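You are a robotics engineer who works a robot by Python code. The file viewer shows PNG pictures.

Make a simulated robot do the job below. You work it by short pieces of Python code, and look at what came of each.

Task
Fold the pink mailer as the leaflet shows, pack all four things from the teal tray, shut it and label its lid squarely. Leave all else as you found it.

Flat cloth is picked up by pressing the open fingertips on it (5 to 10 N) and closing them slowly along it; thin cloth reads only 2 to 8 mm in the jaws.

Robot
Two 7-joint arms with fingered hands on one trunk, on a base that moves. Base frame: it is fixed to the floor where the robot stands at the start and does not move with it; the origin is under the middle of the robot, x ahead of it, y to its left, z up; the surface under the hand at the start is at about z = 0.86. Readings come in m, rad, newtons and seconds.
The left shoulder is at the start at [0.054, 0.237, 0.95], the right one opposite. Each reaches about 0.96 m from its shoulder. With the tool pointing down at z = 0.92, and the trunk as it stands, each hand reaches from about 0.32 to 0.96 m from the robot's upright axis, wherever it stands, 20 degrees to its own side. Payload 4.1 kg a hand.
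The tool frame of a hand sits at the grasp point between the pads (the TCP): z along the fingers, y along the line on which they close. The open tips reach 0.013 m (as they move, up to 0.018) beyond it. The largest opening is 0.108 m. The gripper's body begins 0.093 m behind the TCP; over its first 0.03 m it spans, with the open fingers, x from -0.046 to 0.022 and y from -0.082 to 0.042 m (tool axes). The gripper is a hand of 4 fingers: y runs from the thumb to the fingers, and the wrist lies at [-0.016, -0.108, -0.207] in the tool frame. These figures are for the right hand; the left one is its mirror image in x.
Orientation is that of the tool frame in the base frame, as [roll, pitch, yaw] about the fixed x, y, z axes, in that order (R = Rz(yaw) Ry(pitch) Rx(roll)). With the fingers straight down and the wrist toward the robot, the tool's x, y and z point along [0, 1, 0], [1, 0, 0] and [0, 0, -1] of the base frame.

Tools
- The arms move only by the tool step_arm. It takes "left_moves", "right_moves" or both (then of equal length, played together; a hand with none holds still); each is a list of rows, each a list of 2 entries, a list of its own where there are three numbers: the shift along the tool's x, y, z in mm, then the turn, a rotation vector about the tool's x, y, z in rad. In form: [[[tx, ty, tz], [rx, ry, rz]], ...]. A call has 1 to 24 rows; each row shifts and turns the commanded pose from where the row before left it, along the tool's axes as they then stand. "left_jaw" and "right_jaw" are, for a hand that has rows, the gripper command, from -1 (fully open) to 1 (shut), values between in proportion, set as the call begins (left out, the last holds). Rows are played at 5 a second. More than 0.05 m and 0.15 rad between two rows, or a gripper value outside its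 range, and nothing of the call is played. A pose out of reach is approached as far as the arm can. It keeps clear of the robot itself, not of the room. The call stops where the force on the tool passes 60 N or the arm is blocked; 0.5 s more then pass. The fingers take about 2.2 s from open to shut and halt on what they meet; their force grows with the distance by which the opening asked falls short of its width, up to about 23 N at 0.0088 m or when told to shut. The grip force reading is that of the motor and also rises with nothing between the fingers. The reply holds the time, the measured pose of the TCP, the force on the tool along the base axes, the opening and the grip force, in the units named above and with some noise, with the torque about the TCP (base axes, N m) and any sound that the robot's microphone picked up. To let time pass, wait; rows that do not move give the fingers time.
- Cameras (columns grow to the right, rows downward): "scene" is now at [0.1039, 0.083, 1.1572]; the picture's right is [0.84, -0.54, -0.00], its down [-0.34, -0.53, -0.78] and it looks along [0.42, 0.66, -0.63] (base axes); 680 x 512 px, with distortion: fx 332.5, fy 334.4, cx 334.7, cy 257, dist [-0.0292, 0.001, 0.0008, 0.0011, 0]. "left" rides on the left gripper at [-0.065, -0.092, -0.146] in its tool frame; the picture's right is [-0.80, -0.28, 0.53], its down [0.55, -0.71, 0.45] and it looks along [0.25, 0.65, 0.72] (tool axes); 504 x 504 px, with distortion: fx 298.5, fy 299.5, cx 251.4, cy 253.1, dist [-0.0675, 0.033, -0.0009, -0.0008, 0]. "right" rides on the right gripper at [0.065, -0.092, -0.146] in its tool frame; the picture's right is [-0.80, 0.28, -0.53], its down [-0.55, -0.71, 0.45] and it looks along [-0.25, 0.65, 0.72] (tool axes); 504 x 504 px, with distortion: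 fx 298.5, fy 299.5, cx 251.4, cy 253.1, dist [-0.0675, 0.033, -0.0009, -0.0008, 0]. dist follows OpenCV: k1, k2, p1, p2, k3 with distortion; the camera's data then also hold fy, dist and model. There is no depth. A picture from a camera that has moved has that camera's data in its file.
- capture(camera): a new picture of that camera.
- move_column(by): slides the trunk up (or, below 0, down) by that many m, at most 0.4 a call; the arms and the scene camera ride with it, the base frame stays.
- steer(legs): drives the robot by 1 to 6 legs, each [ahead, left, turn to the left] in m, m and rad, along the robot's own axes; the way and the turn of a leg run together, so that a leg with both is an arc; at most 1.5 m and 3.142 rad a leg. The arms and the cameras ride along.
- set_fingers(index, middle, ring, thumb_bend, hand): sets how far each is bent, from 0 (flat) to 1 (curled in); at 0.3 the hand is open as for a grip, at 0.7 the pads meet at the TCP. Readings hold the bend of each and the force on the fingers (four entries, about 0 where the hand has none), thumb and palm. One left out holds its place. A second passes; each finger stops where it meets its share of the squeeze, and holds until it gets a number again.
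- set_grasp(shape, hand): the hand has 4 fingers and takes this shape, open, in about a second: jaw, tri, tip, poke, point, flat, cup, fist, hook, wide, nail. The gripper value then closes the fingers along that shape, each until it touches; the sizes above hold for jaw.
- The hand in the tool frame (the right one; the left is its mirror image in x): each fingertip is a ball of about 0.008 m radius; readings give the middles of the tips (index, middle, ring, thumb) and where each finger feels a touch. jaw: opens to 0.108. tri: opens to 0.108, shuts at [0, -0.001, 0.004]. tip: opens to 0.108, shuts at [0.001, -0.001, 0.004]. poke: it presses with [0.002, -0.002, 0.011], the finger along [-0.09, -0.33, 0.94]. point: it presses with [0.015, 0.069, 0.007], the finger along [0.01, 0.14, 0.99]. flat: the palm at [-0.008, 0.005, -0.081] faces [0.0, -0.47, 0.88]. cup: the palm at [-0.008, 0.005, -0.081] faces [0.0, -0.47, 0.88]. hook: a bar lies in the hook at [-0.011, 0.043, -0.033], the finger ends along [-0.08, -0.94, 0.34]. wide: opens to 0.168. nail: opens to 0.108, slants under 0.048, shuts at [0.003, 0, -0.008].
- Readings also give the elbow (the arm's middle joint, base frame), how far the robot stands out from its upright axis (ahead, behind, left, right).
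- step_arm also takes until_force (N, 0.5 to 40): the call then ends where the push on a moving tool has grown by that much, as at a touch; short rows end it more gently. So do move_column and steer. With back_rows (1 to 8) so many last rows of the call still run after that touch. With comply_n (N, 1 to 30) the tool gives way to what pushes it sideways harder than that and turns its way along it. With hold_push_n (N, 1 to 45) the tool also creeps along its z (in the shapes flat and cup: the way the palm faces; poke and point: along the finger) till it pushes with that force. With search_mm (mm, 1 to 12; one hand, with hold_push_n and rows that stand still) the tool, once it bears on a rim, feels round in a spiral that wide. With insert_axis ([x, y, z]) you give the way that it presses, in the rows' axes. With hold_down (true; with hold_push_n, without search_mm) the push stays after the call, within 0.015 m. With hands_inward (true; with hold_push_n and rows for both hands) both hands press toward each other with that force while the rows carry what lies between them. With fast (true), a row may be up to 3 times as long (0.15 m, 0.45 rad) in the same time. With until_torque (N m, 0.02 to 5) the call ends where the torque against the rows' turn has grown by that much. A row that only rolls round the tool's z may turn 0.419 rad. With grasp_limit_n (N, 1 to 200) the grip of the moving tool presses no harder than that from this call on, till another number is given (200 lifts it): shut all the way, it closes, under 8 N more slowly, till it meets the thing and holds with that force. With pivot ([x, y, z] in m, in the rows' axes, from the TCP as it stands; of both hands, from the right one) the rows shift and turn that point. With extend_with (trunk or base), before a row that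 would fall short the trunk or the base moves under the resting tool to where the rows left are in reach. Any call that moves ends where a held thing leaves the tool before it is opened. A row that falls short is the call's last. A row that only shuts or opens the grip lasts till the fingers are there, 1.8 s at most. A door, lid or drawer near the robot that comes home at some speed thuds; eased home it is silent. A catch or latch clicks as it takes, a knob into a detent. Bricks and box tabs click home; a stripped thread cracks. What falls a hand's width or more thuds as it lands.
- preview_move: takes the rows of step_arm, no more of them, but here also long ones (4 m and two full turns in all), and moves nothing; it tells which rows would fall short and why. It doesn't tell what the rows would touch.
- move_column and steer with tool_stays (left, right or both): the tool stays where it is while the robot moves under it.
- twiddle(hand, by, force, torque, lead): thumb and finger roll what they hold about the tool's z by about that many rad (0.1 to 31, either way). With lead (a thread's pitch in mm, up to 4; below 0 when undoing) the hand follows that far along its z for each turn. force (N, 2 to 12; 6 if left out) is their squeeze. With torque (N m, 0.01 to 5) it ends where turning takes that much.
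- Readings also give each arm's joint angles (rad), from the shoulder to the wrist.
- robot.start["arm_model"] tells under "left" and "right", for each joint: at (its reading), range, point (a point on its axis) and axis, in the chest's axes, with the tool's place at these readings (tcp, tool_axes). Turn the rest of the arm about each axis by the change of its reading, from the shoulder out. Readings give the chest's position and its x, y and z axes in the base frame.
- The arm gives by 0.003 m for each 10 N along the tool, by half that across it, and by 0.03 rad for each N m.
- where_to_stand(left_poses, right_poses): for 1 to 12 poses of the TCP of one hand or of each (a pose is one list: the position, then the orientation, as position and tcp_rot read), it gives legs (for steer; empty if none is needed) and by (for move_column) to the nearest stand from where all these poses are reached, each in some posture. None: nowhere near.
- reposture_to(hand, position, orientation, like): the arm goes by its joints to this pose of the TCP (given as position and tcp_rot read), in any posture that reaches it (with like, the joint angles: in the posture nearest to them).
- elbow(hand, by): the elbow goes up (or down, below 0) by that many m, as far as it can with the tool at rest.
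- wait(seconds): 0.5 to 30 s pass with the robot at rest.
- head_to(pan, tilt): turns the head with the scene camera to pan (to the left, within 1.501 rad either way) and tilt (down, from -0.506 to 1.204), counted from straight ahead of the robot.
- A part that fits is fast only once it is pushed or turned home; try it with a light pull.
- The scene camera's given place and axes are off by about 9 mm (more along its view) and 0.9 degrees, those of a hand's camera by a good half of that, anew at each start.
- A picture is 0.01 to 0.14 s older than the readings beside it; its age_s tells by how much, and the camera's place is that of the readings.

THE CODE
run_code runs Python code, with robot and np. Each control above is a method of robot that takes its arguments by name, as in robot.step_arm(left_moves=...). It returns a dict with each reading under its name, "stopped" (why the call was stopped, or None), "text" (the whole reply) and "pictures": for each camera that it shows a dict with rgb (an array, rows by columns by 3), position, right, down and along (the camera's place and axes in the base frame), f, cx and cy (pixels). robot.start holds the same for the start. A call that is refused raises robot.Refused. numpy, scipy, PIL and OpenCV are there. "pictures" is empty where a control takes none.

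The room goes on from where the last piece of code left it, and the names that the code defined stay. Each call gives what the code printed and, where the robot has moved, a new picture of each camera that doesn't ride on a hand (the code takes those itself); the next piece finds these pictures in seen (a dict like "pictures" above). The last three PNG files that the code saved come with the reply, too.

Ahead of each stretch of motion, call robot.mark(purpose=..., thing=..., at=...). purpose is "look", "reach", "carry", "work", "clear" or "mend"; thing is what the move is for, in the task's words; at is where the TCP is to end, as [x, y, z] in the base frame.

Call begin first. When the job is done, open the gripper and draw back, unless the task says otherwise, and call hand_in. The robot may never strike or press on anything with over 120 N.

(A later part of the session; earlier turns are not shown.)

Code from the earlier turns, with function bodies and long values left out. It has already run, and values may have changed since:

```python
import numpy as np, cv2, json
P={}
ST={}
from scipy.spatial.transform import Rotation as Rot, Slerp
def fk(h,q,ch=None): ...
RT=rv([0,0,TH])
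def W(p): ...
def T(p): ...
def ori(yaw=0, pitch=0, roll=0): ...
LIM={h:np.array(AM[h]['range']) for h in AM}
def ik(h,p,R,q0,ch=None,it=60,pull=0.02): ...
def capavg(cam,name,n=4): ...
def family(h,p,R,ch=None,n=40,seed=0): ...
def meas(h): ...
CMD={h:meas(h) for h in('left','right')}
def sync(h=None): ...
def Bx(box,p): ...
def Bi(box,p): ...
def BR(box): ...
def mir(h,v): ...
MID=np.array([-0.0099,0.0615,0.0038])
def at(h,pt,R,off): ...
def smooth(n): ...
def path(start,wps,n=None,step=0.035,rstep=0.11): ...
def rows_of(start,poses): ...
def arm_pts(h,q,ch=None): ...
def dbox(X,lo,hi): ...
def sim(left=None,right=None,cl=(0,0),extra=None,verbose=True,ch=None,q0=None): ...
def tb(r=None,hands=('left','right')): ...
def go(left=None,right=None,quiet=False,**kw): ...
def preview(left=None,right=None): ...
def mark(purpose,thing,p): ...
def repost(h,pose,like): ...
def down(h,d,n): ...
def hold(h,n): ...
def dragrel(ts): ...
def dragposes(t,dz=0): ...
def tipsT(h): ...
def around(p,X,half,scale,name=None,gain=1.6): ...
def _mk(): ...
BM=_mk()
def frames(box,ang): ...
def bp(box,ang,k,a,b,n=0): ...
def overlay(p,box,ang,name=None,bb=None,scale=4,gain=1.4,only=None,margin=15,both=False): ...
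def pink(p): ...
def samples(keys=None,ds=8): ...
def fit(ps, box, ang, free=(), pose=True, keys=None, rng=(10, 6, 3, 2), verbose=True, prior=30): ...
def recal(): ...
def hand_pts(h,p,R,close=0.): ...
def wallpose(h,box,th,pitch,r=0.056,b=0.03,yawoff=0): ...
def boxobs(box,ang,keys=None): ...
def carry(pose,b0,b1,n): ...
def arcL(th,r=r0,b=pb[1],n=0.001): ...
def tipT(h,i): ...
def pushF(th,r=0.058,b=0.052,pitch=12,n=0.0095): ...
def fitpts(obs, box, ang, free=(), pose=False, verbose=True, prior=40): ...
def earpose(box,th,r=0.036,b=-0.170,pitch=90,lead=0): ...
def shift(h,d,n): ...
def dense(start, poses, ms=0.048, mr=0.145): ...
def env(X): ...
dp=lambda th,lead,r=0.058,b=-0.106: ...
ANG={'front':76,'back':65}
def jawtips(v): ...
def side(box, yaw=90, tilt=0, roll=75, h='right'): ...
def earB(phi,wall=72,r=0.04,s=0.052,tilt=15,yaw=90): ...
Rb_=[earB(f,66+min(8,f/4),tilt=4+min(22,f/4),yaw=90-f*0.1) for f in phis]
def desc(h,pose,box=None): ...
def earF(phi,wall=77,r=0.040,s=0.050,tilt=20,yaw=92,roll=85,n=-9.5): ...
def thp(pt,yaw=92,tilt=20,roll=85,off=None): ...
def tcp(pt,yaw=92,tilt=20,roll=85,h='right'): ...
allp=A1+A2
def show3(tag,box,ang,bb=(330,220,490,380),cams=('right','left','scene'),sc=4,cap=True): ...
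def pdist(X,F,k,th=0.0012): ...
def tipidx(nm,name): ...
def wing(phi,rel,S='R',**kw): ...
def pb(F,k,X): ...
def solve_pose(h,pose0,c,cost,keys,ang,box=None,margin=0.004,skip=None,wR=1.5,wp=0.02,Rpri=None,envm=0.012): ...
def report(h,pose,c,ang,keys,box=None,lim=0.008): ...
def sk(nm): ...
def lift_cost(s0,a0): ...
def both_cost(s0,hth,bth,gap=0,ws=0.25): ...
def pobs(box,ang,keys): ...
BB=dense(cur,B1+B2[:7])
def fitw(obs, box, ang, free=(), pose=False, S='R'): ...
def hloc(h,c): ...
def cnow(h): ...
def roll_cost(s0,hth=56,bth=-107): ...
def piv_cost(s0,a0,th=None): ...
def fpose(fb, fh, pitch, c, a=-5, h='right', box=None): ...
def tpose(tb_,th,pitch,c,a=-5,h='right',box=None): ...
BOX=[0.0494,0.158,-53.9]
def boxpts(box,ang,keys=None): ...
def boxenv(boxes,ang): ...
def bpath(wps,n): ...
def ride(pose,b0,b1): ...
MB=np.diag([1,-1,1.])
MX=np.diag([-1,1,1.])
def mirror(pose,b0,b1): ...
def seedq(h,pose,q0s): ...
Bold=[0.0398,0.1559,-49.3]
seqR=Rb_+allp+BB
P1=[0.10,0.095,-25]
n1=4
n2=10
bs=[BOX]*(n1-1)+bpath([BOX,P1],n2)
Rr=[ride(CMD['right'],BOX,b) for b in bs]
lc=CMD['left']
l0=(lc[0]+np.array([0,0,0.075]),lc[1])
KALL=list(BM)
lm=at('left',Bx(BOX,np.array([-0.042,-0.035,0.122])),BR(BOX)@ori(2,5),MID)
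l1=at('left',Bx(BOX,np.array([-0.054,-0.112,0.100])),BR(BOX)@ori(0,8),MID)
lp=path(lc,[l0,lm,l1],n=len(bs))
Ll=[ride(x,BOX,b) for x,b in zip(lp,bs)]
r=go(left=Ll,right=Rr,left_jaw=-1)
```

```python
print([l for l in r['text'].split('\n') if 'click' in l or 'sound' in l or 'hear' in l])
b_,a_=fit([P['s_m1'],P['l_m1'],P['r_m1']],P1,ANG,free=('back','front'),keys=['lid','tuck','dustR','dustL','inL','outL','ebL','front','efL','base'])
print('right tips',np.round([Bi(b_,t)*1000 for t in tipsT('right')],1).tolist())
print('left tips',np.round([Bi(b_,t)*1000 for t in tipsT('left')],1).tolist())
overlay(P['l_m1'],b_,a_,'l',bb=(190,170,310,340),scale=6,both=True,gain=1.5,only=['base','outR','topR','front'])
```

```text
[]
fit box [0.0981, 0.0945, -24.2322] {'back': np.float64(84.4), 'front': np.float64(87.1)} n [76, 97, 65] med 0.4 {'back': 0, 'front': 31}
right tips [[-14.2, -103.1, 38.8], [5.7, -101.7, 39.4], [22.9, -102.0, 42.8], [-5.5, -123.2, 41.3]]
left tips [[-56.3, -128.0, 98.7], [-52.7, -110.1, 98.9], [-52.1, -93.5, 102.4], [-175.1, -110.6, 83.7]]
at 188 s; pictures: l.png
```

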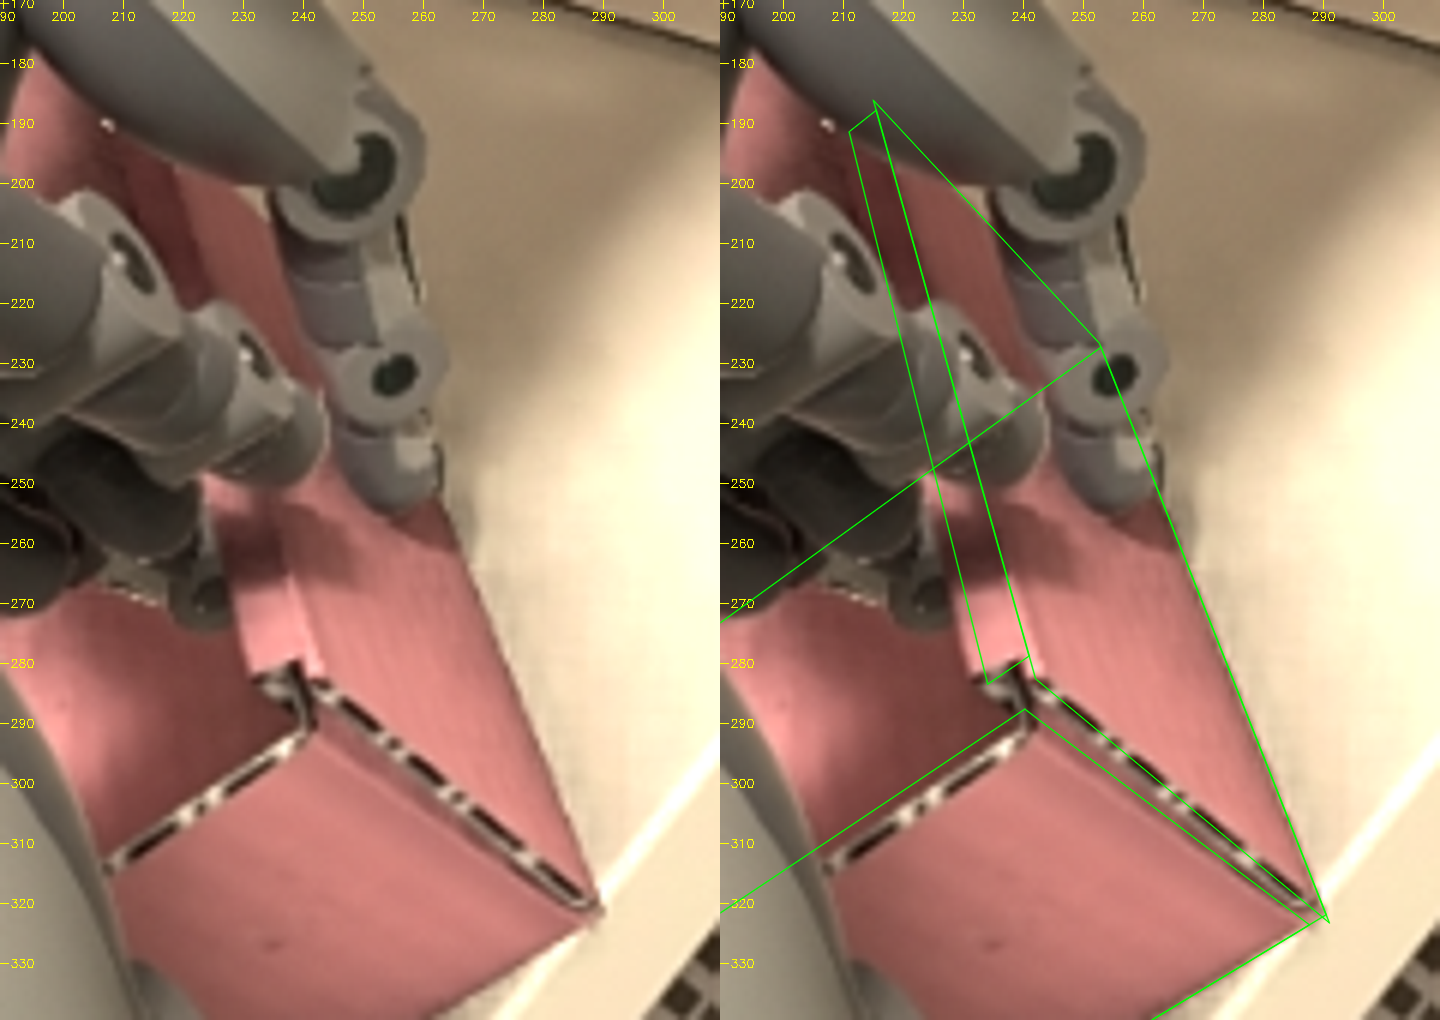

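```python
BOX=[float(v) for v in b_]; ANG.update(front=87,back=84.5)
p,R=CMD['left']; bd=BR(BOX)[:,1]
rows=[(p-0.002*bd+np.array([0,0,-d]),R) for d in [0.005,0.010]+list(0.010+0.002*np.arange(1,10))]
mark('work','top of the right side wall (tabs into slots)',rows[4][0])
r=go(left=rows,until_force=15); tb(r,('right',)); print(ST['left_touch'])
print('left tips',np.round([Bi(BOX,t)*1000 for t in tipsT('left')],1).tolist())
pl=capavg('left','l_m2'); overlay(pl,BOX,ANG,'l',bb=(190,170,330,340),scale=5,both=True,gain=1.5,only=['base','outR','topR','front'])
```

```text
t 190.7 stopped stopped in row 11 (left hand): the force on the tool changed by as much as was asked; the commanded pose now lies on the row's line, as far along as the tool got ["left joints allow a turn about the tool's z of: [3.142, -1.222]", "stopped in row 11 (left hand): the force on the tool changed by as much as was asked; the commanded pose now lies on the row's line, as far along as the tool got"]
   left [-56.7  30.6  79.2] err [ 0.3 -0.9 12. ] [-0.3 -1.2 -0.2] F [-0.3  1.1  5.2] M [-0.08 -0.34  0.01] gap 0.1056 ff [0.0, 5.0, 0.0, 0.0, 0.0, 0.1] q [1.77, 0.43, -2.17, 2.08, 0.3, -1.03, 2.28]
t 190.7 stopped stopped in row 11 (left hand): the force on the tool changed by as much as was asked; the commanded pose now lies on the row's line, as far along as the tool got ["left joints allow a turn about the tool's z of: [3.142, -1.222]", "stopped in row 11 (left hand): the force on the tool changed by as much as was asked; the commanded pose now lies on the row's line, as far along as the tool got"]
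   right [ 47.3 -10.5  41.8] err [ 0.9  1.4 -0.7] [ 0.2 -0.   0.3] F [ 0.3  0.6 -0.6] M [0.04 0.02 0.05] gap 0.0113 ff [10.3, 4.5, 1.6, 0.1, 16.3, 0.1] q [1.08, 0.94, -1.3, 1.79, 1.39, -0.7, -0.11]
[None, [0.0131, 0.0644, 0.0133], None, None]
left tips [[-56.0, -130.7, 85.1], [-52.5, -113.9, 84.1], [-51.9, -96.2, 89.0], [-174.4, -113.2, 67.1]]
at 191 s; pictures: scene, l.png
```

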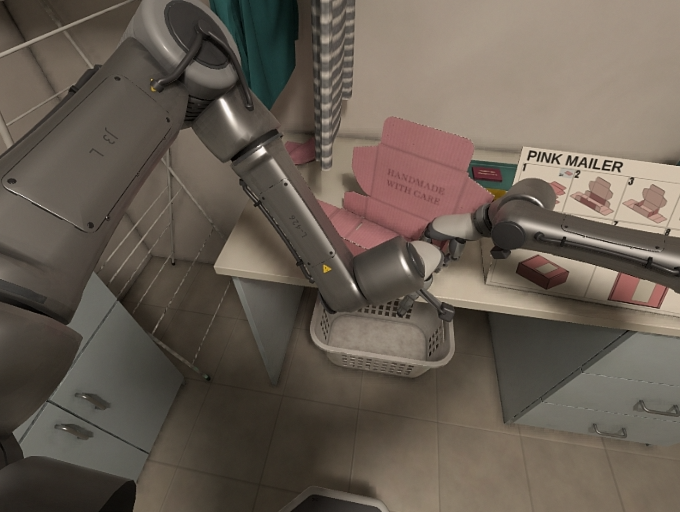

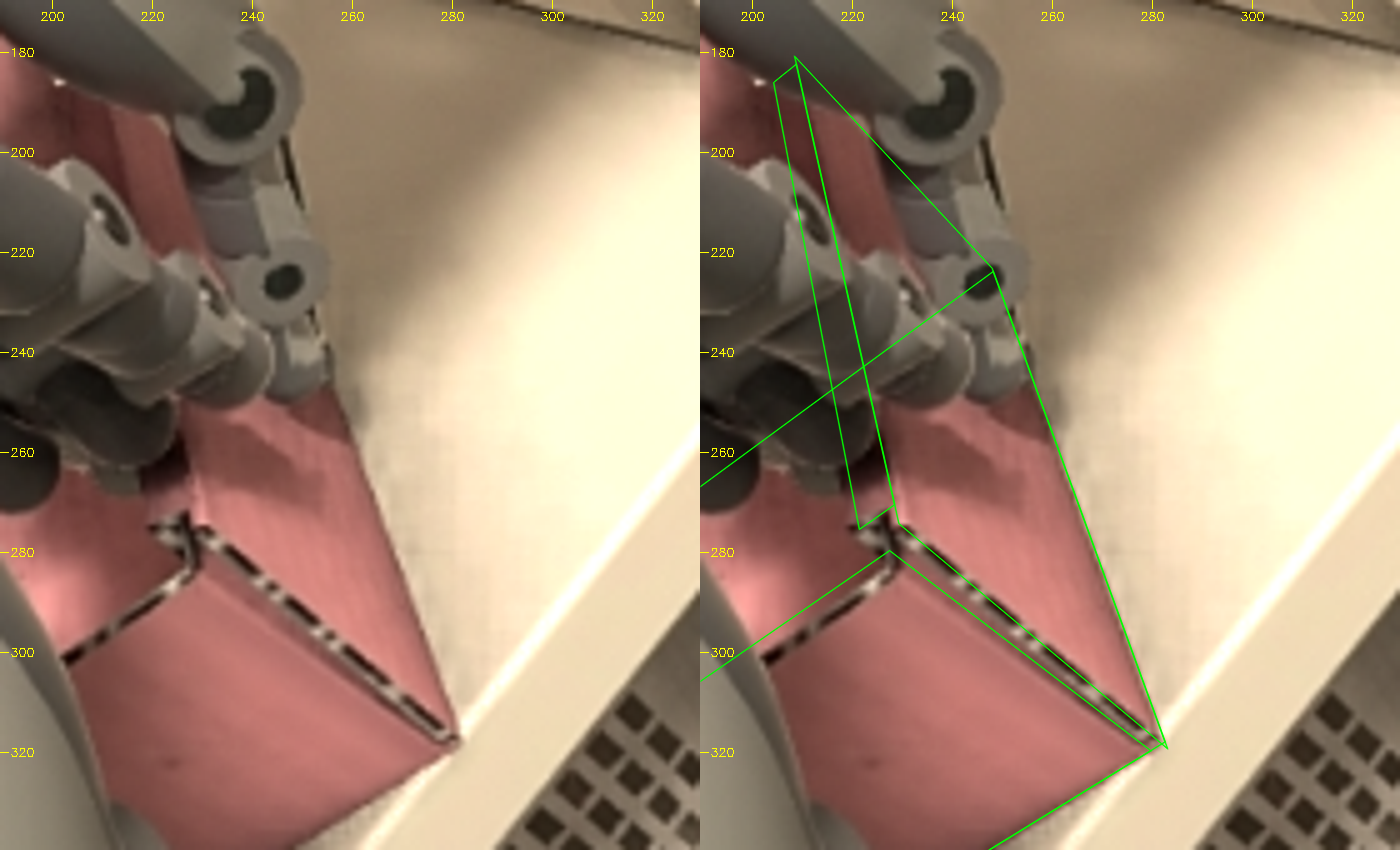

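```python
print([l for l in r['text'].split('\n') if not l.startswith(('left_','right_'))])
sync('left')
mark('clear','right side wall',CMD['right'][0])
r=go(left=shift('left',[0,0,0.014],4),right=shift('right',0.003*bd,4),right_jaw=0.35)
print([l for l in r['text'].split('\n') if not l.startswith(('left','right'))]); print(ST['right_touch'])
print('right tips',np.round([Bi(BOX,t)*1000 for t in tipsT('right')],1).tolist())
pl=capavg('left','l_m3'); overlay(pl,BOX,ANG,'l',bb=(190,170,330,340),scale=5,both=True,gain=1.5,only=['base','outR','topR','front'])
```

```text
['time: 190.7', "left joints allow a turn about the tool's z of: [3.142, -1.222]", 'trunk travel left (down, up): [-0.771, 0.169]', 'robot x, y, heading: [-0.3533, -0.0147, 0.384]', 'stands out: [0.708, 0.289, 0.315, 0.547]', 'chest position: [-0.3475, -0.0124, 1.2634]', 'chest axes: [[0.9265, 0.3764, -0.0039], [-0.3764, 0.9265, 0.0008], [0.0039, 0.0007, 1.0]]', 'head pan, tilt: [0.15, 0.85]', "stopped in row 11 (left hand): the force on the tool changed by as much as was asked; the commanded pose now lies on the row's line, as far along as the tool got"]
t 192.8 stopped None ["left joints allow a turn about the tool's z of: [3.142, -1.222]", "right joints allow a turn about the tool's z of: [1.047, -2.967]"]
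   left [-56.8  32.3  90.4] err [-0.1  1.7 -2.8] [0.5 1.3 0. ] F [-0.2  0.2  0.8] M [-0.01  0.01  0.  ] gap 0.1056 ff [0.0, 0.1, 0.0, 0.0, 0.0, 0.0] q [1.8, 0.45, -2.15, 2.09, 0.34, -1.0, 2.26]
   right [49.5 -8.4 43.4] err [1.9 0.8 0.9] [ 0.2 -0.   0.1] F [ 0.5 -0.9 -0.2] M [-0.02 -0.05 -0.03] gap 0.0367 ff [0.0, 0.0, 0.0, 0.1, 0.0, 0.0] q [1.08, 0.93, -1.3, 1.79, 1.38, -0.7, -0.1]
['time: 192.8', 'trunk travel left (down, up): [-0.771, 0.169]', 'robot x, y, heading: [-0.3532, -0.0147, 0.384]', 'stands out: [0.71, 0.289, 0.317, 0.546]', 'chest position: [-0.3458, -0.0141, 1.264]', 'chest axes: [[0.9264, 0.3764, -0.0045], [-0.3764, 0.9265, 0.0011], [0.0046, 0.0006, 1.0]]', 'head pan, tilt: [0.15, 0.85]']
[[0.0078, 0.0087, 0.0032], [-0.0104, 0.0095, 0.0028], [-0.0275, 0.009, -0.001], [0.0011, -0.0012, 0.0023]]
right tips [[-11.5, -88.3, 39.9], [7.1, -88.8, 39.8], [26.3, -89.4, 43.4], [-1.0, -139.6, 40.6]]
at 193 s; pictures: scene, l.png
```

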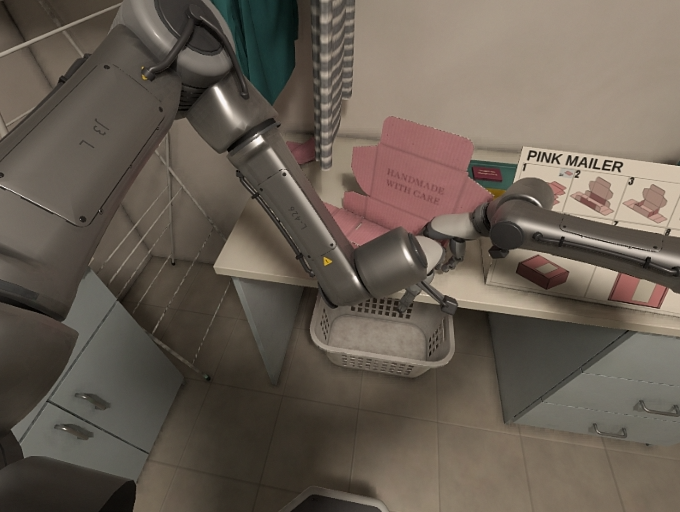

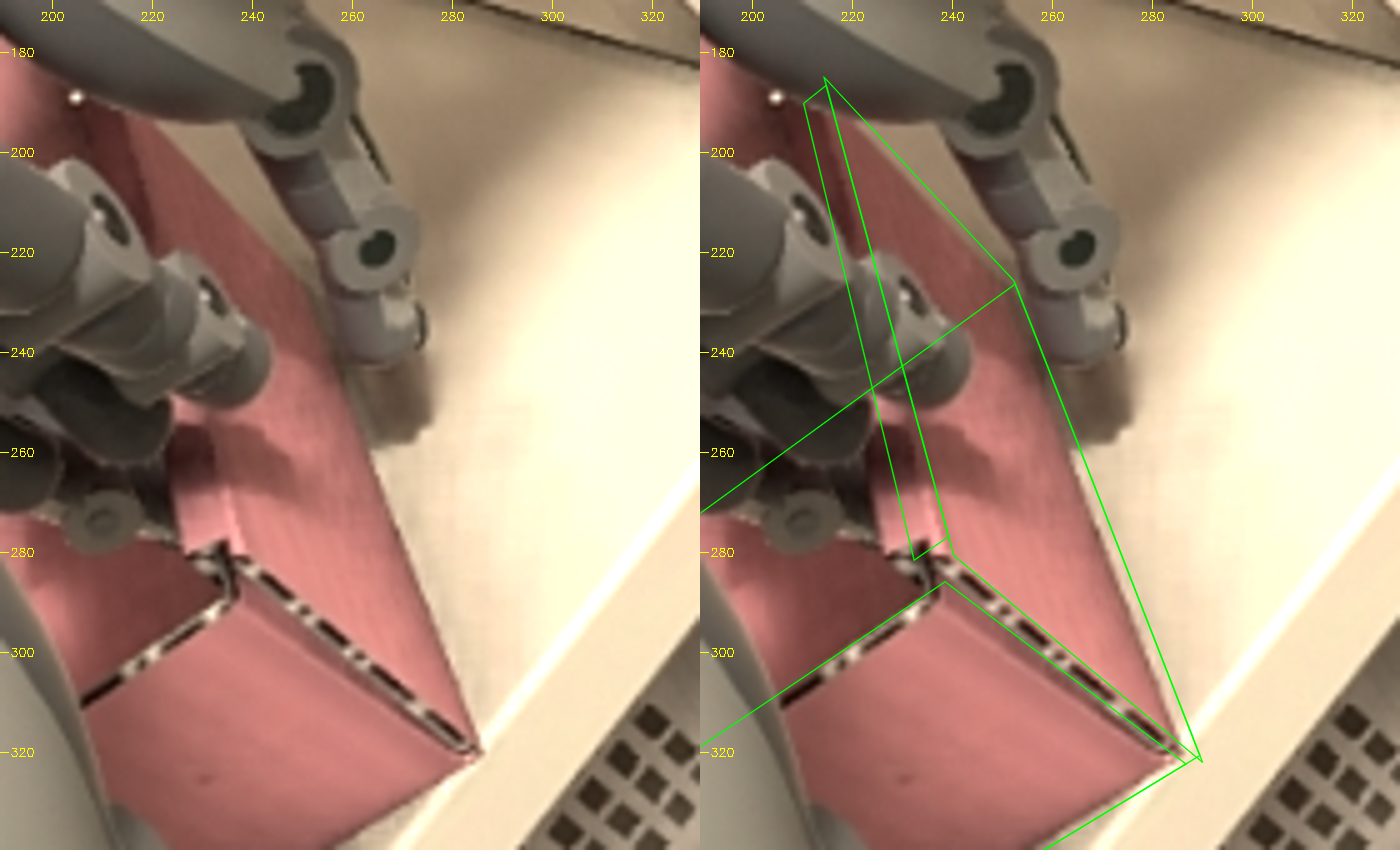

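```python
sync('left'); sync('right')
b_,a_=fit([P['l_m3']],BOX,ANG,free=(),keys=['inL','outL','front','efL','base','outR']); 
BOX=[BOX[0]+0.001,BOX[1]+0.002,BOX[2]]
P2=[0.04,0.10,45]
def lside(pt,yaw=92,tilt=22,roll=85,box=None):
    box=box or BOX; return Bx(box,np.array(pt)/1000),side(box,-yaw,tilt,roll,'left')
def bpose(pt,yaw,pitch,roll=0,box=None):
    box=box or BOX; return Bx(box,np.array(pt)/1000),BR(box)@ori(yaw,pitch,roll)
Lw=lside((50,262,80),box=P2)
lc=CMD['left']; sl=Slerp([0,1],Rot.from_matrix([lc[1],Lw[1]]))
Lp=path(lc,[(lc[0]+np.array([-0.025,0.04,0.025]),sl(0.06).as_matrix()),(np.array([-0.12,0.21,0.125]),sl(0.5).as_matrix()),Lw],n=20)
rc=CMD['right']
Rg=bpose((-77,-28,42),0,0)
Rp=hold('right',2)+path(rc,[(rc[0]+np.array([0,0,0.055]),rc[1]),bpose((-25,-95,112),58,0),bpose((-68,-42,106),12,0),bpose((-77,-28,85),0,0),Rg],n=21)
q=sim(left=Lp,right=Rp,cl=(0.35,0.67),extra=pobs(BOX,ANG,KALL))
print([ (round(np.linalg.norm(a[0])),round(np.linalg.norm(a[1]),2)) for a in rows_of(CMD['left'],Lp)])
print([ (round(np.linalg.norm(a[0])),round(np.linalg.norm(a[1]),2)) for a in rows_of(CMD['right'],Rp)])
preview(left=Lp+[Lp[-1]]*3,right=Rp)
bs=bpath([BOX,[0.055,0.088,-14],[0.032,0.088,8],P2],13); boxenv(bs,ANG)
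Rr=[ride(Rg,BOX,b) for b in bs]; q2=sim(left=[Lw],right=Rr,cl=(0.35,1),q0=q,extra=lambda X,i:pobs(bs[i],ANG,['inL','dustL','ebL','efL','lid','tuck'])(X))
```

```text
fit box [0.1005, 0.0964, -24.211] {} n [112] med 0.26 {}
  n 23 joint margin {'left': (np.float64(0.15), 6), 'right': (np.float64(0.18), 20)} {'left': [1.47, 1.22, -2.25, 1.78, -2.51, -0.9, 2.38], 'right': [1.09, 0.46, -1.39, 1.83, 0.53, -1.75, 1.98]}
   l:front 21@0 middle | l:efR 24@0 middle | l:outR 22@0 index | l:topR 23@0 middle | l:inR 23@0 middle | r:table 29@22 index | r:base 27@22 index | r:front 15@20 thumb | r:lid 40@0 palm | r:efR 13@0 index | r:ebR 14@0 middle | r:outR 15@0 thumb | r:topR 11@3 index | r:inR 10@0 index
[(21, np.float64(0.04)), (24, np.float64(0.05)), (19, np.float64(0.08)), (19, np.float64(0.1)), (20, np.float64(0.11)), (20, np.float64(0.11)), (19, np.float64(0.12)), (18, np.float64(0.13)), (18, np.float64(0.13)), (17, np.float64(0.13)), (16, np.float64(0.13)), (16, np.float64(0.13)), (15, np.float64(0.13)), (15, np.float64(0.12)), (14, np.float64(0.11)), (13, np.float64(0.11)), (11, np.float64(0.1)), (10, np.float64(0.09)), (9, np.float64(0.07)), (7, np.float64(0.06))]
[(0, np.float64(0.0)), (0, np.float64(0.0)), (21, np.float64(0.0)), (23, np.float64(0.0)), (12, np.float64(0.01)), (4, np.float64(0.08)), (5, np.float64(0.09)), (6, np.float64(0.1)), (8, np.float64(0.1)), (8, np.float64(0.11)), (8, np.float64(0.11)), (8, np.float64(0.11)), (9, np.float64(0.11)), (10, np.float64(0.11)), (10, np.float64(0.11)), (10, np.float64(0.11)), (9, np.float64(0.1)), (8, np.float64(0.1)), (10, np.float64(0.09)), (12, np.float64(0.08)), (12, np.float64(0.05)), (19, np.float64(0.0)), (20, np.float64(0.0))]
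every row is in reach
left fingertips at the last pose, as now bent (base frame): [[0.005, 0.301, 0.936], [0.01, 0.297, 0.952], [0.014, 0.297, 0.97], [0.056, 0.411, 0.941]]
right fingertips at the last pose, as now bent (base frame): [[0.251, 0.211, 0.898], [0.251, 0.192, 0.898], [0.25, 0.174, 0.902], [0.2, 0.202, 0.899]]
  box: shirt -4@4 | leaflet 42@2
  n 13 joint margin {'left': (np.float64(0.31), 12), 'right': (np.float64(0.25), 0)} {'left': [1.47, 1.22, -2.26, 1.78, -2.51, -0.9, 2.38], 'right': [1.2, 0.95, -1.63, 2.0, 0.67, -0.67, 0.95]}
   r:table 29@1 index
at 193 s; pictures: scene
```

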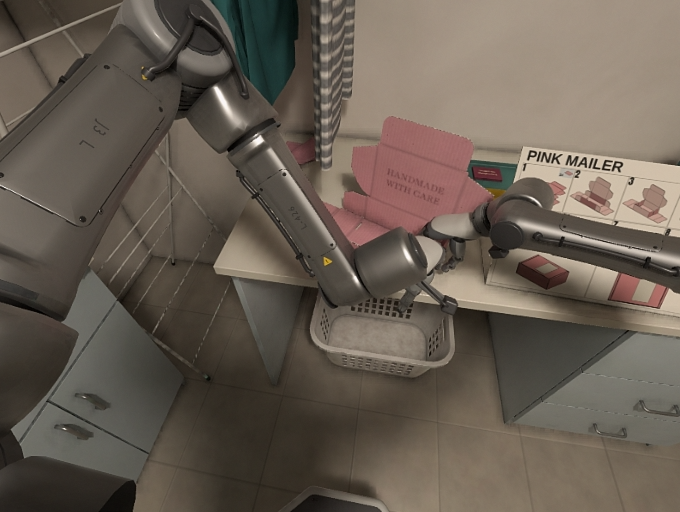

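```python
def jsim(h,q0,q1,c=0.3,extra=None,n=25,other=None):
    best={}; tr=[]
    for i,t in enumerate(np.linspace(0,1,n)):
        q=np.array(q0)*(1-t)+np.array(q1)*t; p,R,_,_=fk(h,q,None); p=T(p); R=RT.T@R; tr.append(p)
        pts=hand_pts(h,p,R,c)+arm_pts(h,q); X=np.array([a[0] for a in pts]); rr=np.array([a[1] for a in pts]); nm=np.array([a[2] for a in pts])
        E=env(X)
        if extra: E.update(extra(X,i))
        if other is not None:
            Y=np.array([a[0] for a in other]); ry=np.array([a[1] for a in other]); E['other']=(np.linalg.norm(X[:,None]-Y[None],axis=2)-ry[None]).min(1)
        for k,d in E.items():
            d=d-rr
            if k=='body': d=np.where(nm=='upper',9,d)
            if k not in best or d.min()<best[k][0]: best[k]=(d.min(),i,nm[d.argmin()])
    print('  ',' | '.join('%s %.0f@%d %s'%(k,v[0]*1000,v[1],v[2]) for k,v in best.items() if v[0]<0.08)); print('  tcp',np.round(np.array(tr)[::4]*1000).astype(int).tolist())
qLw=seedq('left',Lw,[[0.2,0.66,-0.54,1.41,-0.66,1.06,-0.11]])[0]; print(qLw.round(2))
Lmid=(np.array([-0.13,0.25,0.15]),sl(0.22).as_matrix())
Lp=path(lc,[(lc[0]+np.array([-0.025,0.04,0.03]),sl(0.03).as_matrix()),Lmid],n=12)
Rg=bpose((-77,-28,42),0,8)
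Rp=hold('right',1)+path(rc,[(rc[0]+np.array([0,0,0.055]),rc[1]),bpose((-25,-95,112),58,2),bpose((-70,-42,106),12,7),bpose((-82,-28,85),0,8),Rg],n=19)
q=sim(left=Lp,right=Rp,cl=(0.35,0.67),extra=pobs(BOX,ANG,KALL))
print(max(np.linalg.norm(a[1]) for a in rows_of(CMD['right'],Rp)),max(np.linalg.norm(a[0]) for a in rows_of(CMD['left'],Lp)))
bs=bpath([BOX,[0.052,0.074,-14],[0.030,0.080,8],P2],13); boxenv(bs,ANG)
Rr=[ride(Rg,BOX,b) for b in bs]; q2=sim(left=[Lmid],right=Rr,cl=(0.35,1),q0=q,extra=lambda X,i:pobs(bs[i],ANG,['inL','dustL','ebL','efL','lid','tuck'])(X))
oth=hand_pts('right',*Rr[-1],1)+arm_pts('right',q2['right'])
jsim('left',q['left'],qLw,extra=pobs(P2,ANG,KALL),other=oth)
```

```text
[ 0.14  1.03 -0.56  1.75 -0.75  0.97  0.17]
  n 20 joint margin {'left': (np.float64(-0.0), 19), 'right': (np.float64(0.08), 17)} {'left': [1.43, 1.28, -2.15, 2.51, -0.39, -0.87, 1.68], 'right': [1.0, 0.41, -1.37, 1.82, 0.31, -1.84, 1.93]}
   l:front 16@0 middle | l:efR 19@0 middle | l:outR 17@0 middle | l:topR 17@0 middle | l:inR 17@0 middle | r:table 27@19 thumb | r:base 29@0 middle | r:front 14@18 ring | r:lid 40@0 palm | r:efR 13@0 index | r:ebR 14@0 middle | r:outR 15@0 thumb | r:topR 12@1 ring | r:inR 10@0 index | hands 4@17 ring/cam
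0.12414106613043083 24.67745671660676
  box: shirt 7@5 | leaflet 30@3
  n 13 joint margin {'left': (np.float64(-0.01), 12), 'right': (np.float64(0.16), 0)} {'left': [1.37, 1.29, -2.08, 2.51, -0.36, -0.87, 1.62], 'right': [1.11, 0.98, -1.61, 2.0, 0.4, -0.57, 1.1]}
   r:table 29@0 thumb | hands 5@0 middle/cam
   front 54@15 index | back 79@18 thumb | efL 41@17 index | ebL 37@21 thumb | inL 63@24 index | dustL 45@19 thumb
  tcp [[-128, 251, 149], [-125, 206, 135], [-119, 180, 128], [-109, 177, 125], [-98, 200, 117], [-95, 249, 102], [-110, 321, 80]]
at 193 s; pictures: none, as the robot has not moved
```

```python
oth=hand_pts('right',*CMD['right'],0.67)+arm_pts('right',np.array(ST['right_joint angles']))
for pm in ([-0.07,0.10,0.135],[-0.06,0.16,0.135]):
    Lmid=(np.array(pm),sl(0.05).as_matrix())
    Lp=path(lc,[(lc[0]+np.array([-0.005,0.015,0.025]),sl(0.01).as_matrix()),Lmid])
    q=sim(left=Lp,cl=(0.35,0.67),extra=pobs(BOX,ANG,KALL))
    jsim('left',q['left'],qLw,extra=pobs(BOX,ANG,KALL),other=oth)
Rg=bpose((-77,-28,42),0,0)
Rp=path(rc,[(rc[0]+np.array([0,0,0.055]),rc[1]),bpose((-25,-95,112),58,0),bpose((-68,-42,106),12,0),bpose((-77,-28,85),0,0),Rg],n=17)
bs=bpath([BOX,[0.048,0.070,-15],[0.026,0.074,8],P2],13); boxenv(bs,ANG)
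Rr=[ride(Rg,BOX,b) for b in bs]
q=sim(left=[Lw],right=Rp,cl=(0.35,0.67),q0={'left':qLw},extra=pobs(BOX,ANG,KALL))
q2=sim(left=[Lw],right=Rr,cl=(0.35,1),q0=q,extra=lambda X,i:pobs(bs[i],ANG,['inL','dustL','ebL','efL','lid','tuck'])(X))
print(max(np.linalg.norm(a[1]) for a in rows_of(CMD['right'],Rp+Rr)),max(np.linalg.norm(a[0]) for a in rows_of(CMD['right'],Rp+Rr)))
```

```text
n 3 joint margin {'left': (np.float64(0.22), 2)} {'left': [1.79, 0.69, -2.17, 2.29, 0.19, -1.02, 2.13]}
   l:front 33@0 middle | l:efR 36@0 index | l:outR 33@0 index | l:topR 33@0 index | l:inR 34@0 middle
   front 59@1 middle | efR 62@2 middle | outR 60@2 middle | topR 62@2 middle | inR 63@2 middle | other 29@8 middle
  tcp [[-70, 100, 135], [-101, 32, 139], [-101, 15, 165], [-81, 47, 179], [-64, 117, 167], [-69, 213, 130], [-110, 321, 80]]
  n 5 joint margin {'left': (np.float64(0.19), 4)} {'left': [1.72, 0.87, -2.18, 2.32, 0.1, -0.95, 2.03]}
   l:front 29@0 middle | l:efR 32@0 middle | l:outR 29@0 index | l:topR 29@0 middle | l:inR 29@0 middle
   front 66@2 middle | efR 76@4 middle | outR 75@4 middle | topR 76@4 middle | inR 76@4 middle | other 78@8 index
  tcp [[-60, 160, 135], [-84, 93, 134], [-88, 70, 150], [-78, 89, 161], [-68, 144, 152], [-75, 224, 123], [-110, 321, 80]]
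  box: shirt 11@5 | leaflet 30@4
  n 17 joint margin {'left': (np.float64(0.76), 16), 'right': (np.float64(0.18), 14)} {'left': [0.14, 1.04, -0.57, 1.75, -0.74, 0.96, 0.16], 'right': [1.08, 0.46, -1.38, 1.83, 0.53, -1.76, 1.97]}
   r:table 29@16 index | r:base 27@16 index | r:front 15@15 thumb | r:efR 14@0 index | r:ebR 14@0 ring | r:outR 15@0 thumb | r:topR 11@0 ring | r:inR 10@0 index
  n 13 joint margin {'left': (np.float64(0.76), 12), 'right': (np.float64(0.24), 0)} {'left': [0.14, 1.05, -0.58, 1.76, -0.73, 0.95, 0.15], 'right': [1.2, 0.95, -1.63, 2.0, 0.68, -0.67, 0.95]}
   r:table 29@0 index
0.15352 26.36169262395721
at 193 s; pictures: none, as the robot has not moved
```

```python
mark('clear','pink mailer (left hand to its left end)',Lw[0])
r=go(left=Lp,left_jaw=-0.3,quiet=True)
r=repost('left',Lw,qLw)
mark('reach','front wall of the pink mailer',Rg[0])
r=go(right=Rp)
show3('m4',BOX,ANG,bb=(300,110,500,330),cams=('right','scene','left'))
```

```text
t 198.4 stopped None []
   left [-109.7  321.4   80.4] err [0.2 0.8 0.4] [-0.2  0.2 -0. ] F [-0.1 -0.4 -0.5] M [ 0.01  0.03 -0.02] gap 0.0715 ff [0.0, 0.1, 0.0, 0.0, 0.0, 0.0] q [0.15, 1.04, -0.58, 1.76, -0.74, 0.95, 0.18]
t 203.0 stopped None ["right joints allow a turn about the tool's z of: [1.047, -1.745]"]
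   right [ 16.4 103.5  41.1] err [-0.9  1.  -0.9] [-0.1  0.   0.1] F [ 0.2 -0.8  0.4] M [-0.   -0.03  0.  ] gap 0.0367 ff [0.0, 0.0, 0.1, 0.0, 0.0, 0.0] q [1.0, 0.44, -1.3, 1.83, 0.45, -1.8, 1.89]
at 203 s; pictures: scene, r.png, s.png, l.png
```

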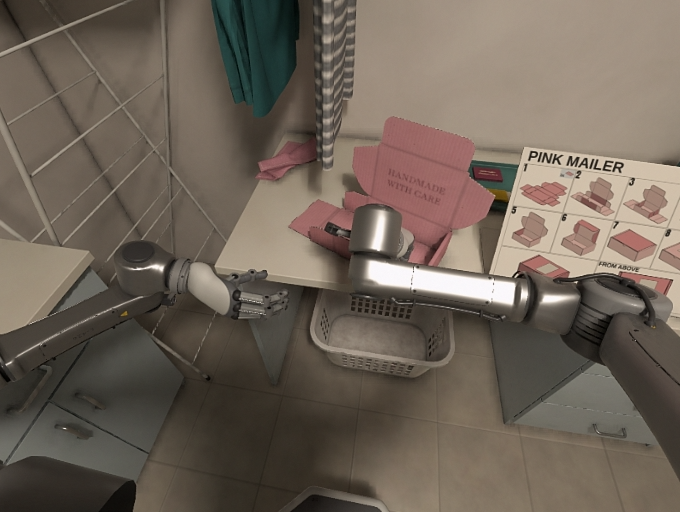

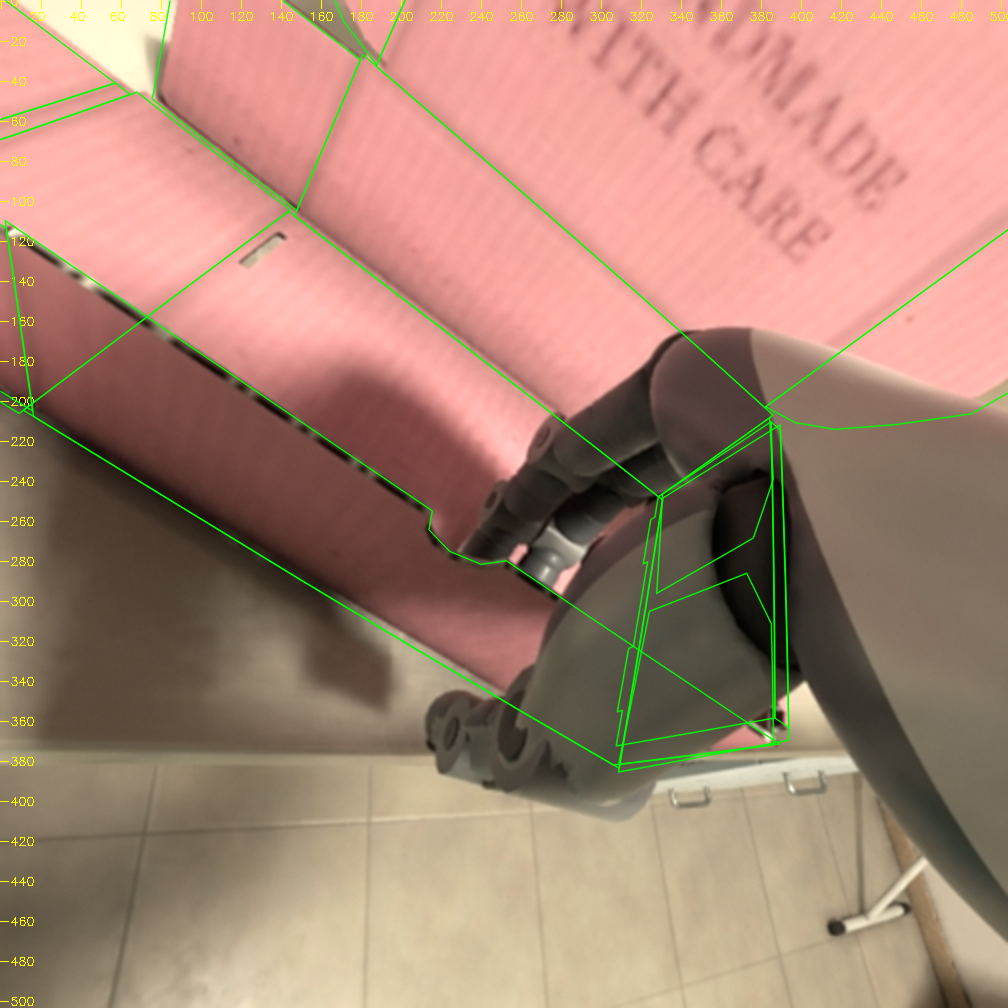

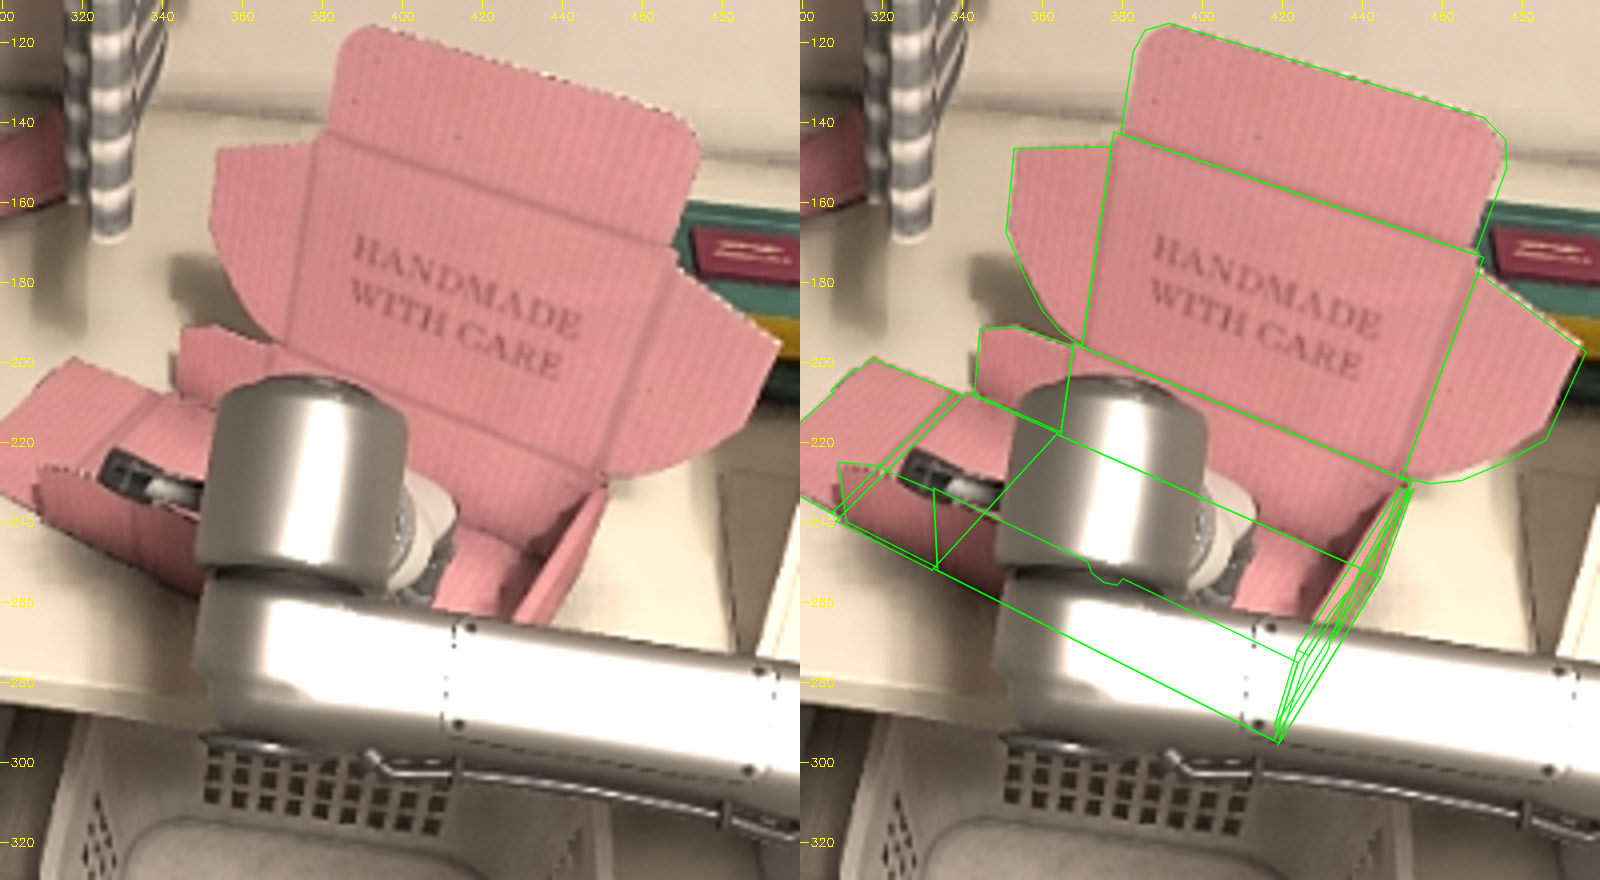

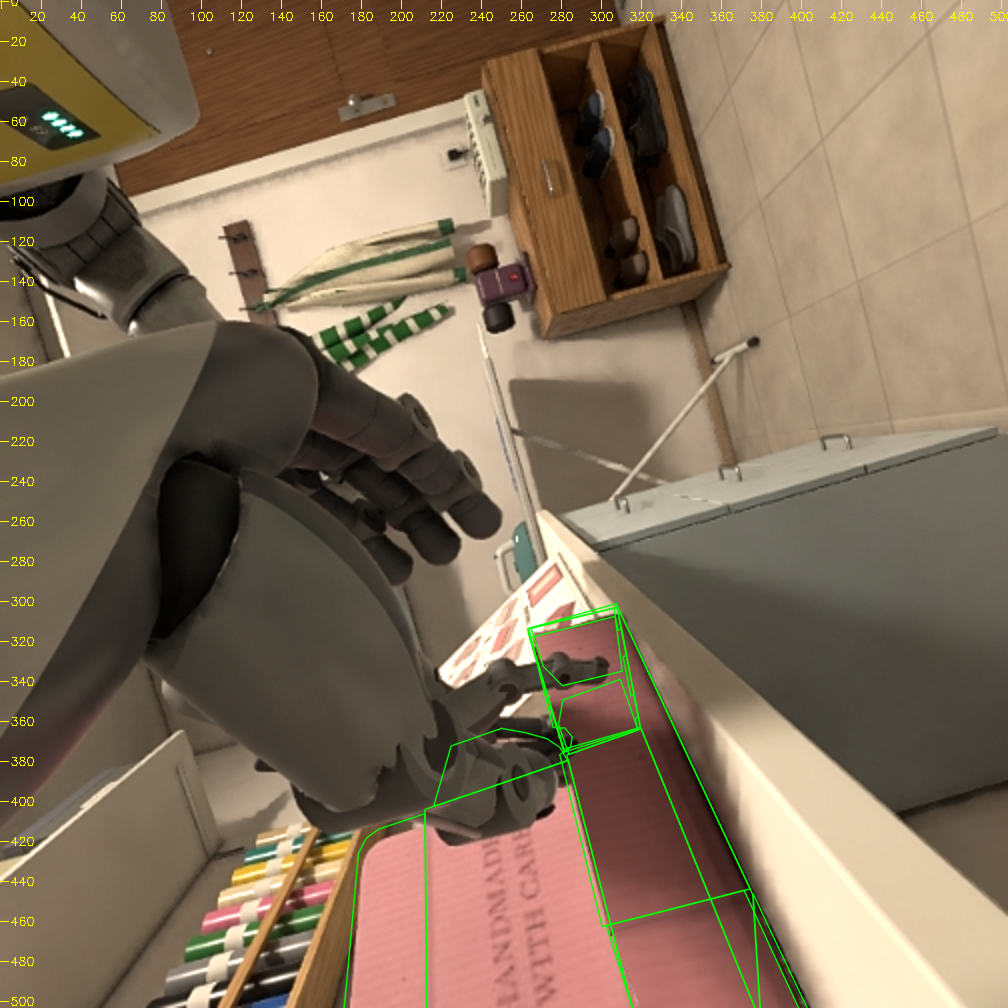

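```python
bs=bpath([BOX,[0.048,0.070,-15],[0.026,0.074,8],P2],15)
Rr=[ride(Rg,BOX,b) for b in bs]
mark('carry','pink mailer',Rr[-1][0])
r=go(right=hold('right',3),right_jaw=1.0)
if ST['right_finger forces'][4]>3:
    r=go(right=Rr)
    show3('m5',P2,ANG,bb=(270,110,470,330),cams=('right','scene','left'))
```

```text
t 205.7 stopped None ["right joints allow a turn about the tool's z of: [1.047, -1.745]"]
   right [ 16.4 103.9  41.1] err [-1.   1.3 -0.9] [-0.1 -0.1  0.2] F [-0.9  0.7 -0.1] M [ 0.02 -0.01  0.03] gap 0.0018 ff [10.3, 6.0, 3.0, 0.0, 19.6, 0.1] q [1.0, 0.44, -1.3, 1.83, 0.45, -1.8, 1.89]
t 209.4 stopped None ["right joints allow a turn about the tool's z of: [2.269, -0.349]"]
   right [ 3.5 27.5 41.3] err [-1.8  1.8 -0.7] [-0.  -0.2 -0.1] F [0.3 0.6 0. ] M [ 0.03 -0.02 -0.06] gap 0.0013 ff [13.0, 5.6, 2.0, 0.0, 20.4, 0.1] q [1.09, 0.94, -1.49, 2.01, 0.7, -0.75, 0.85]
at 209 s; pictures: scene, r.png, s.png, l.png
```

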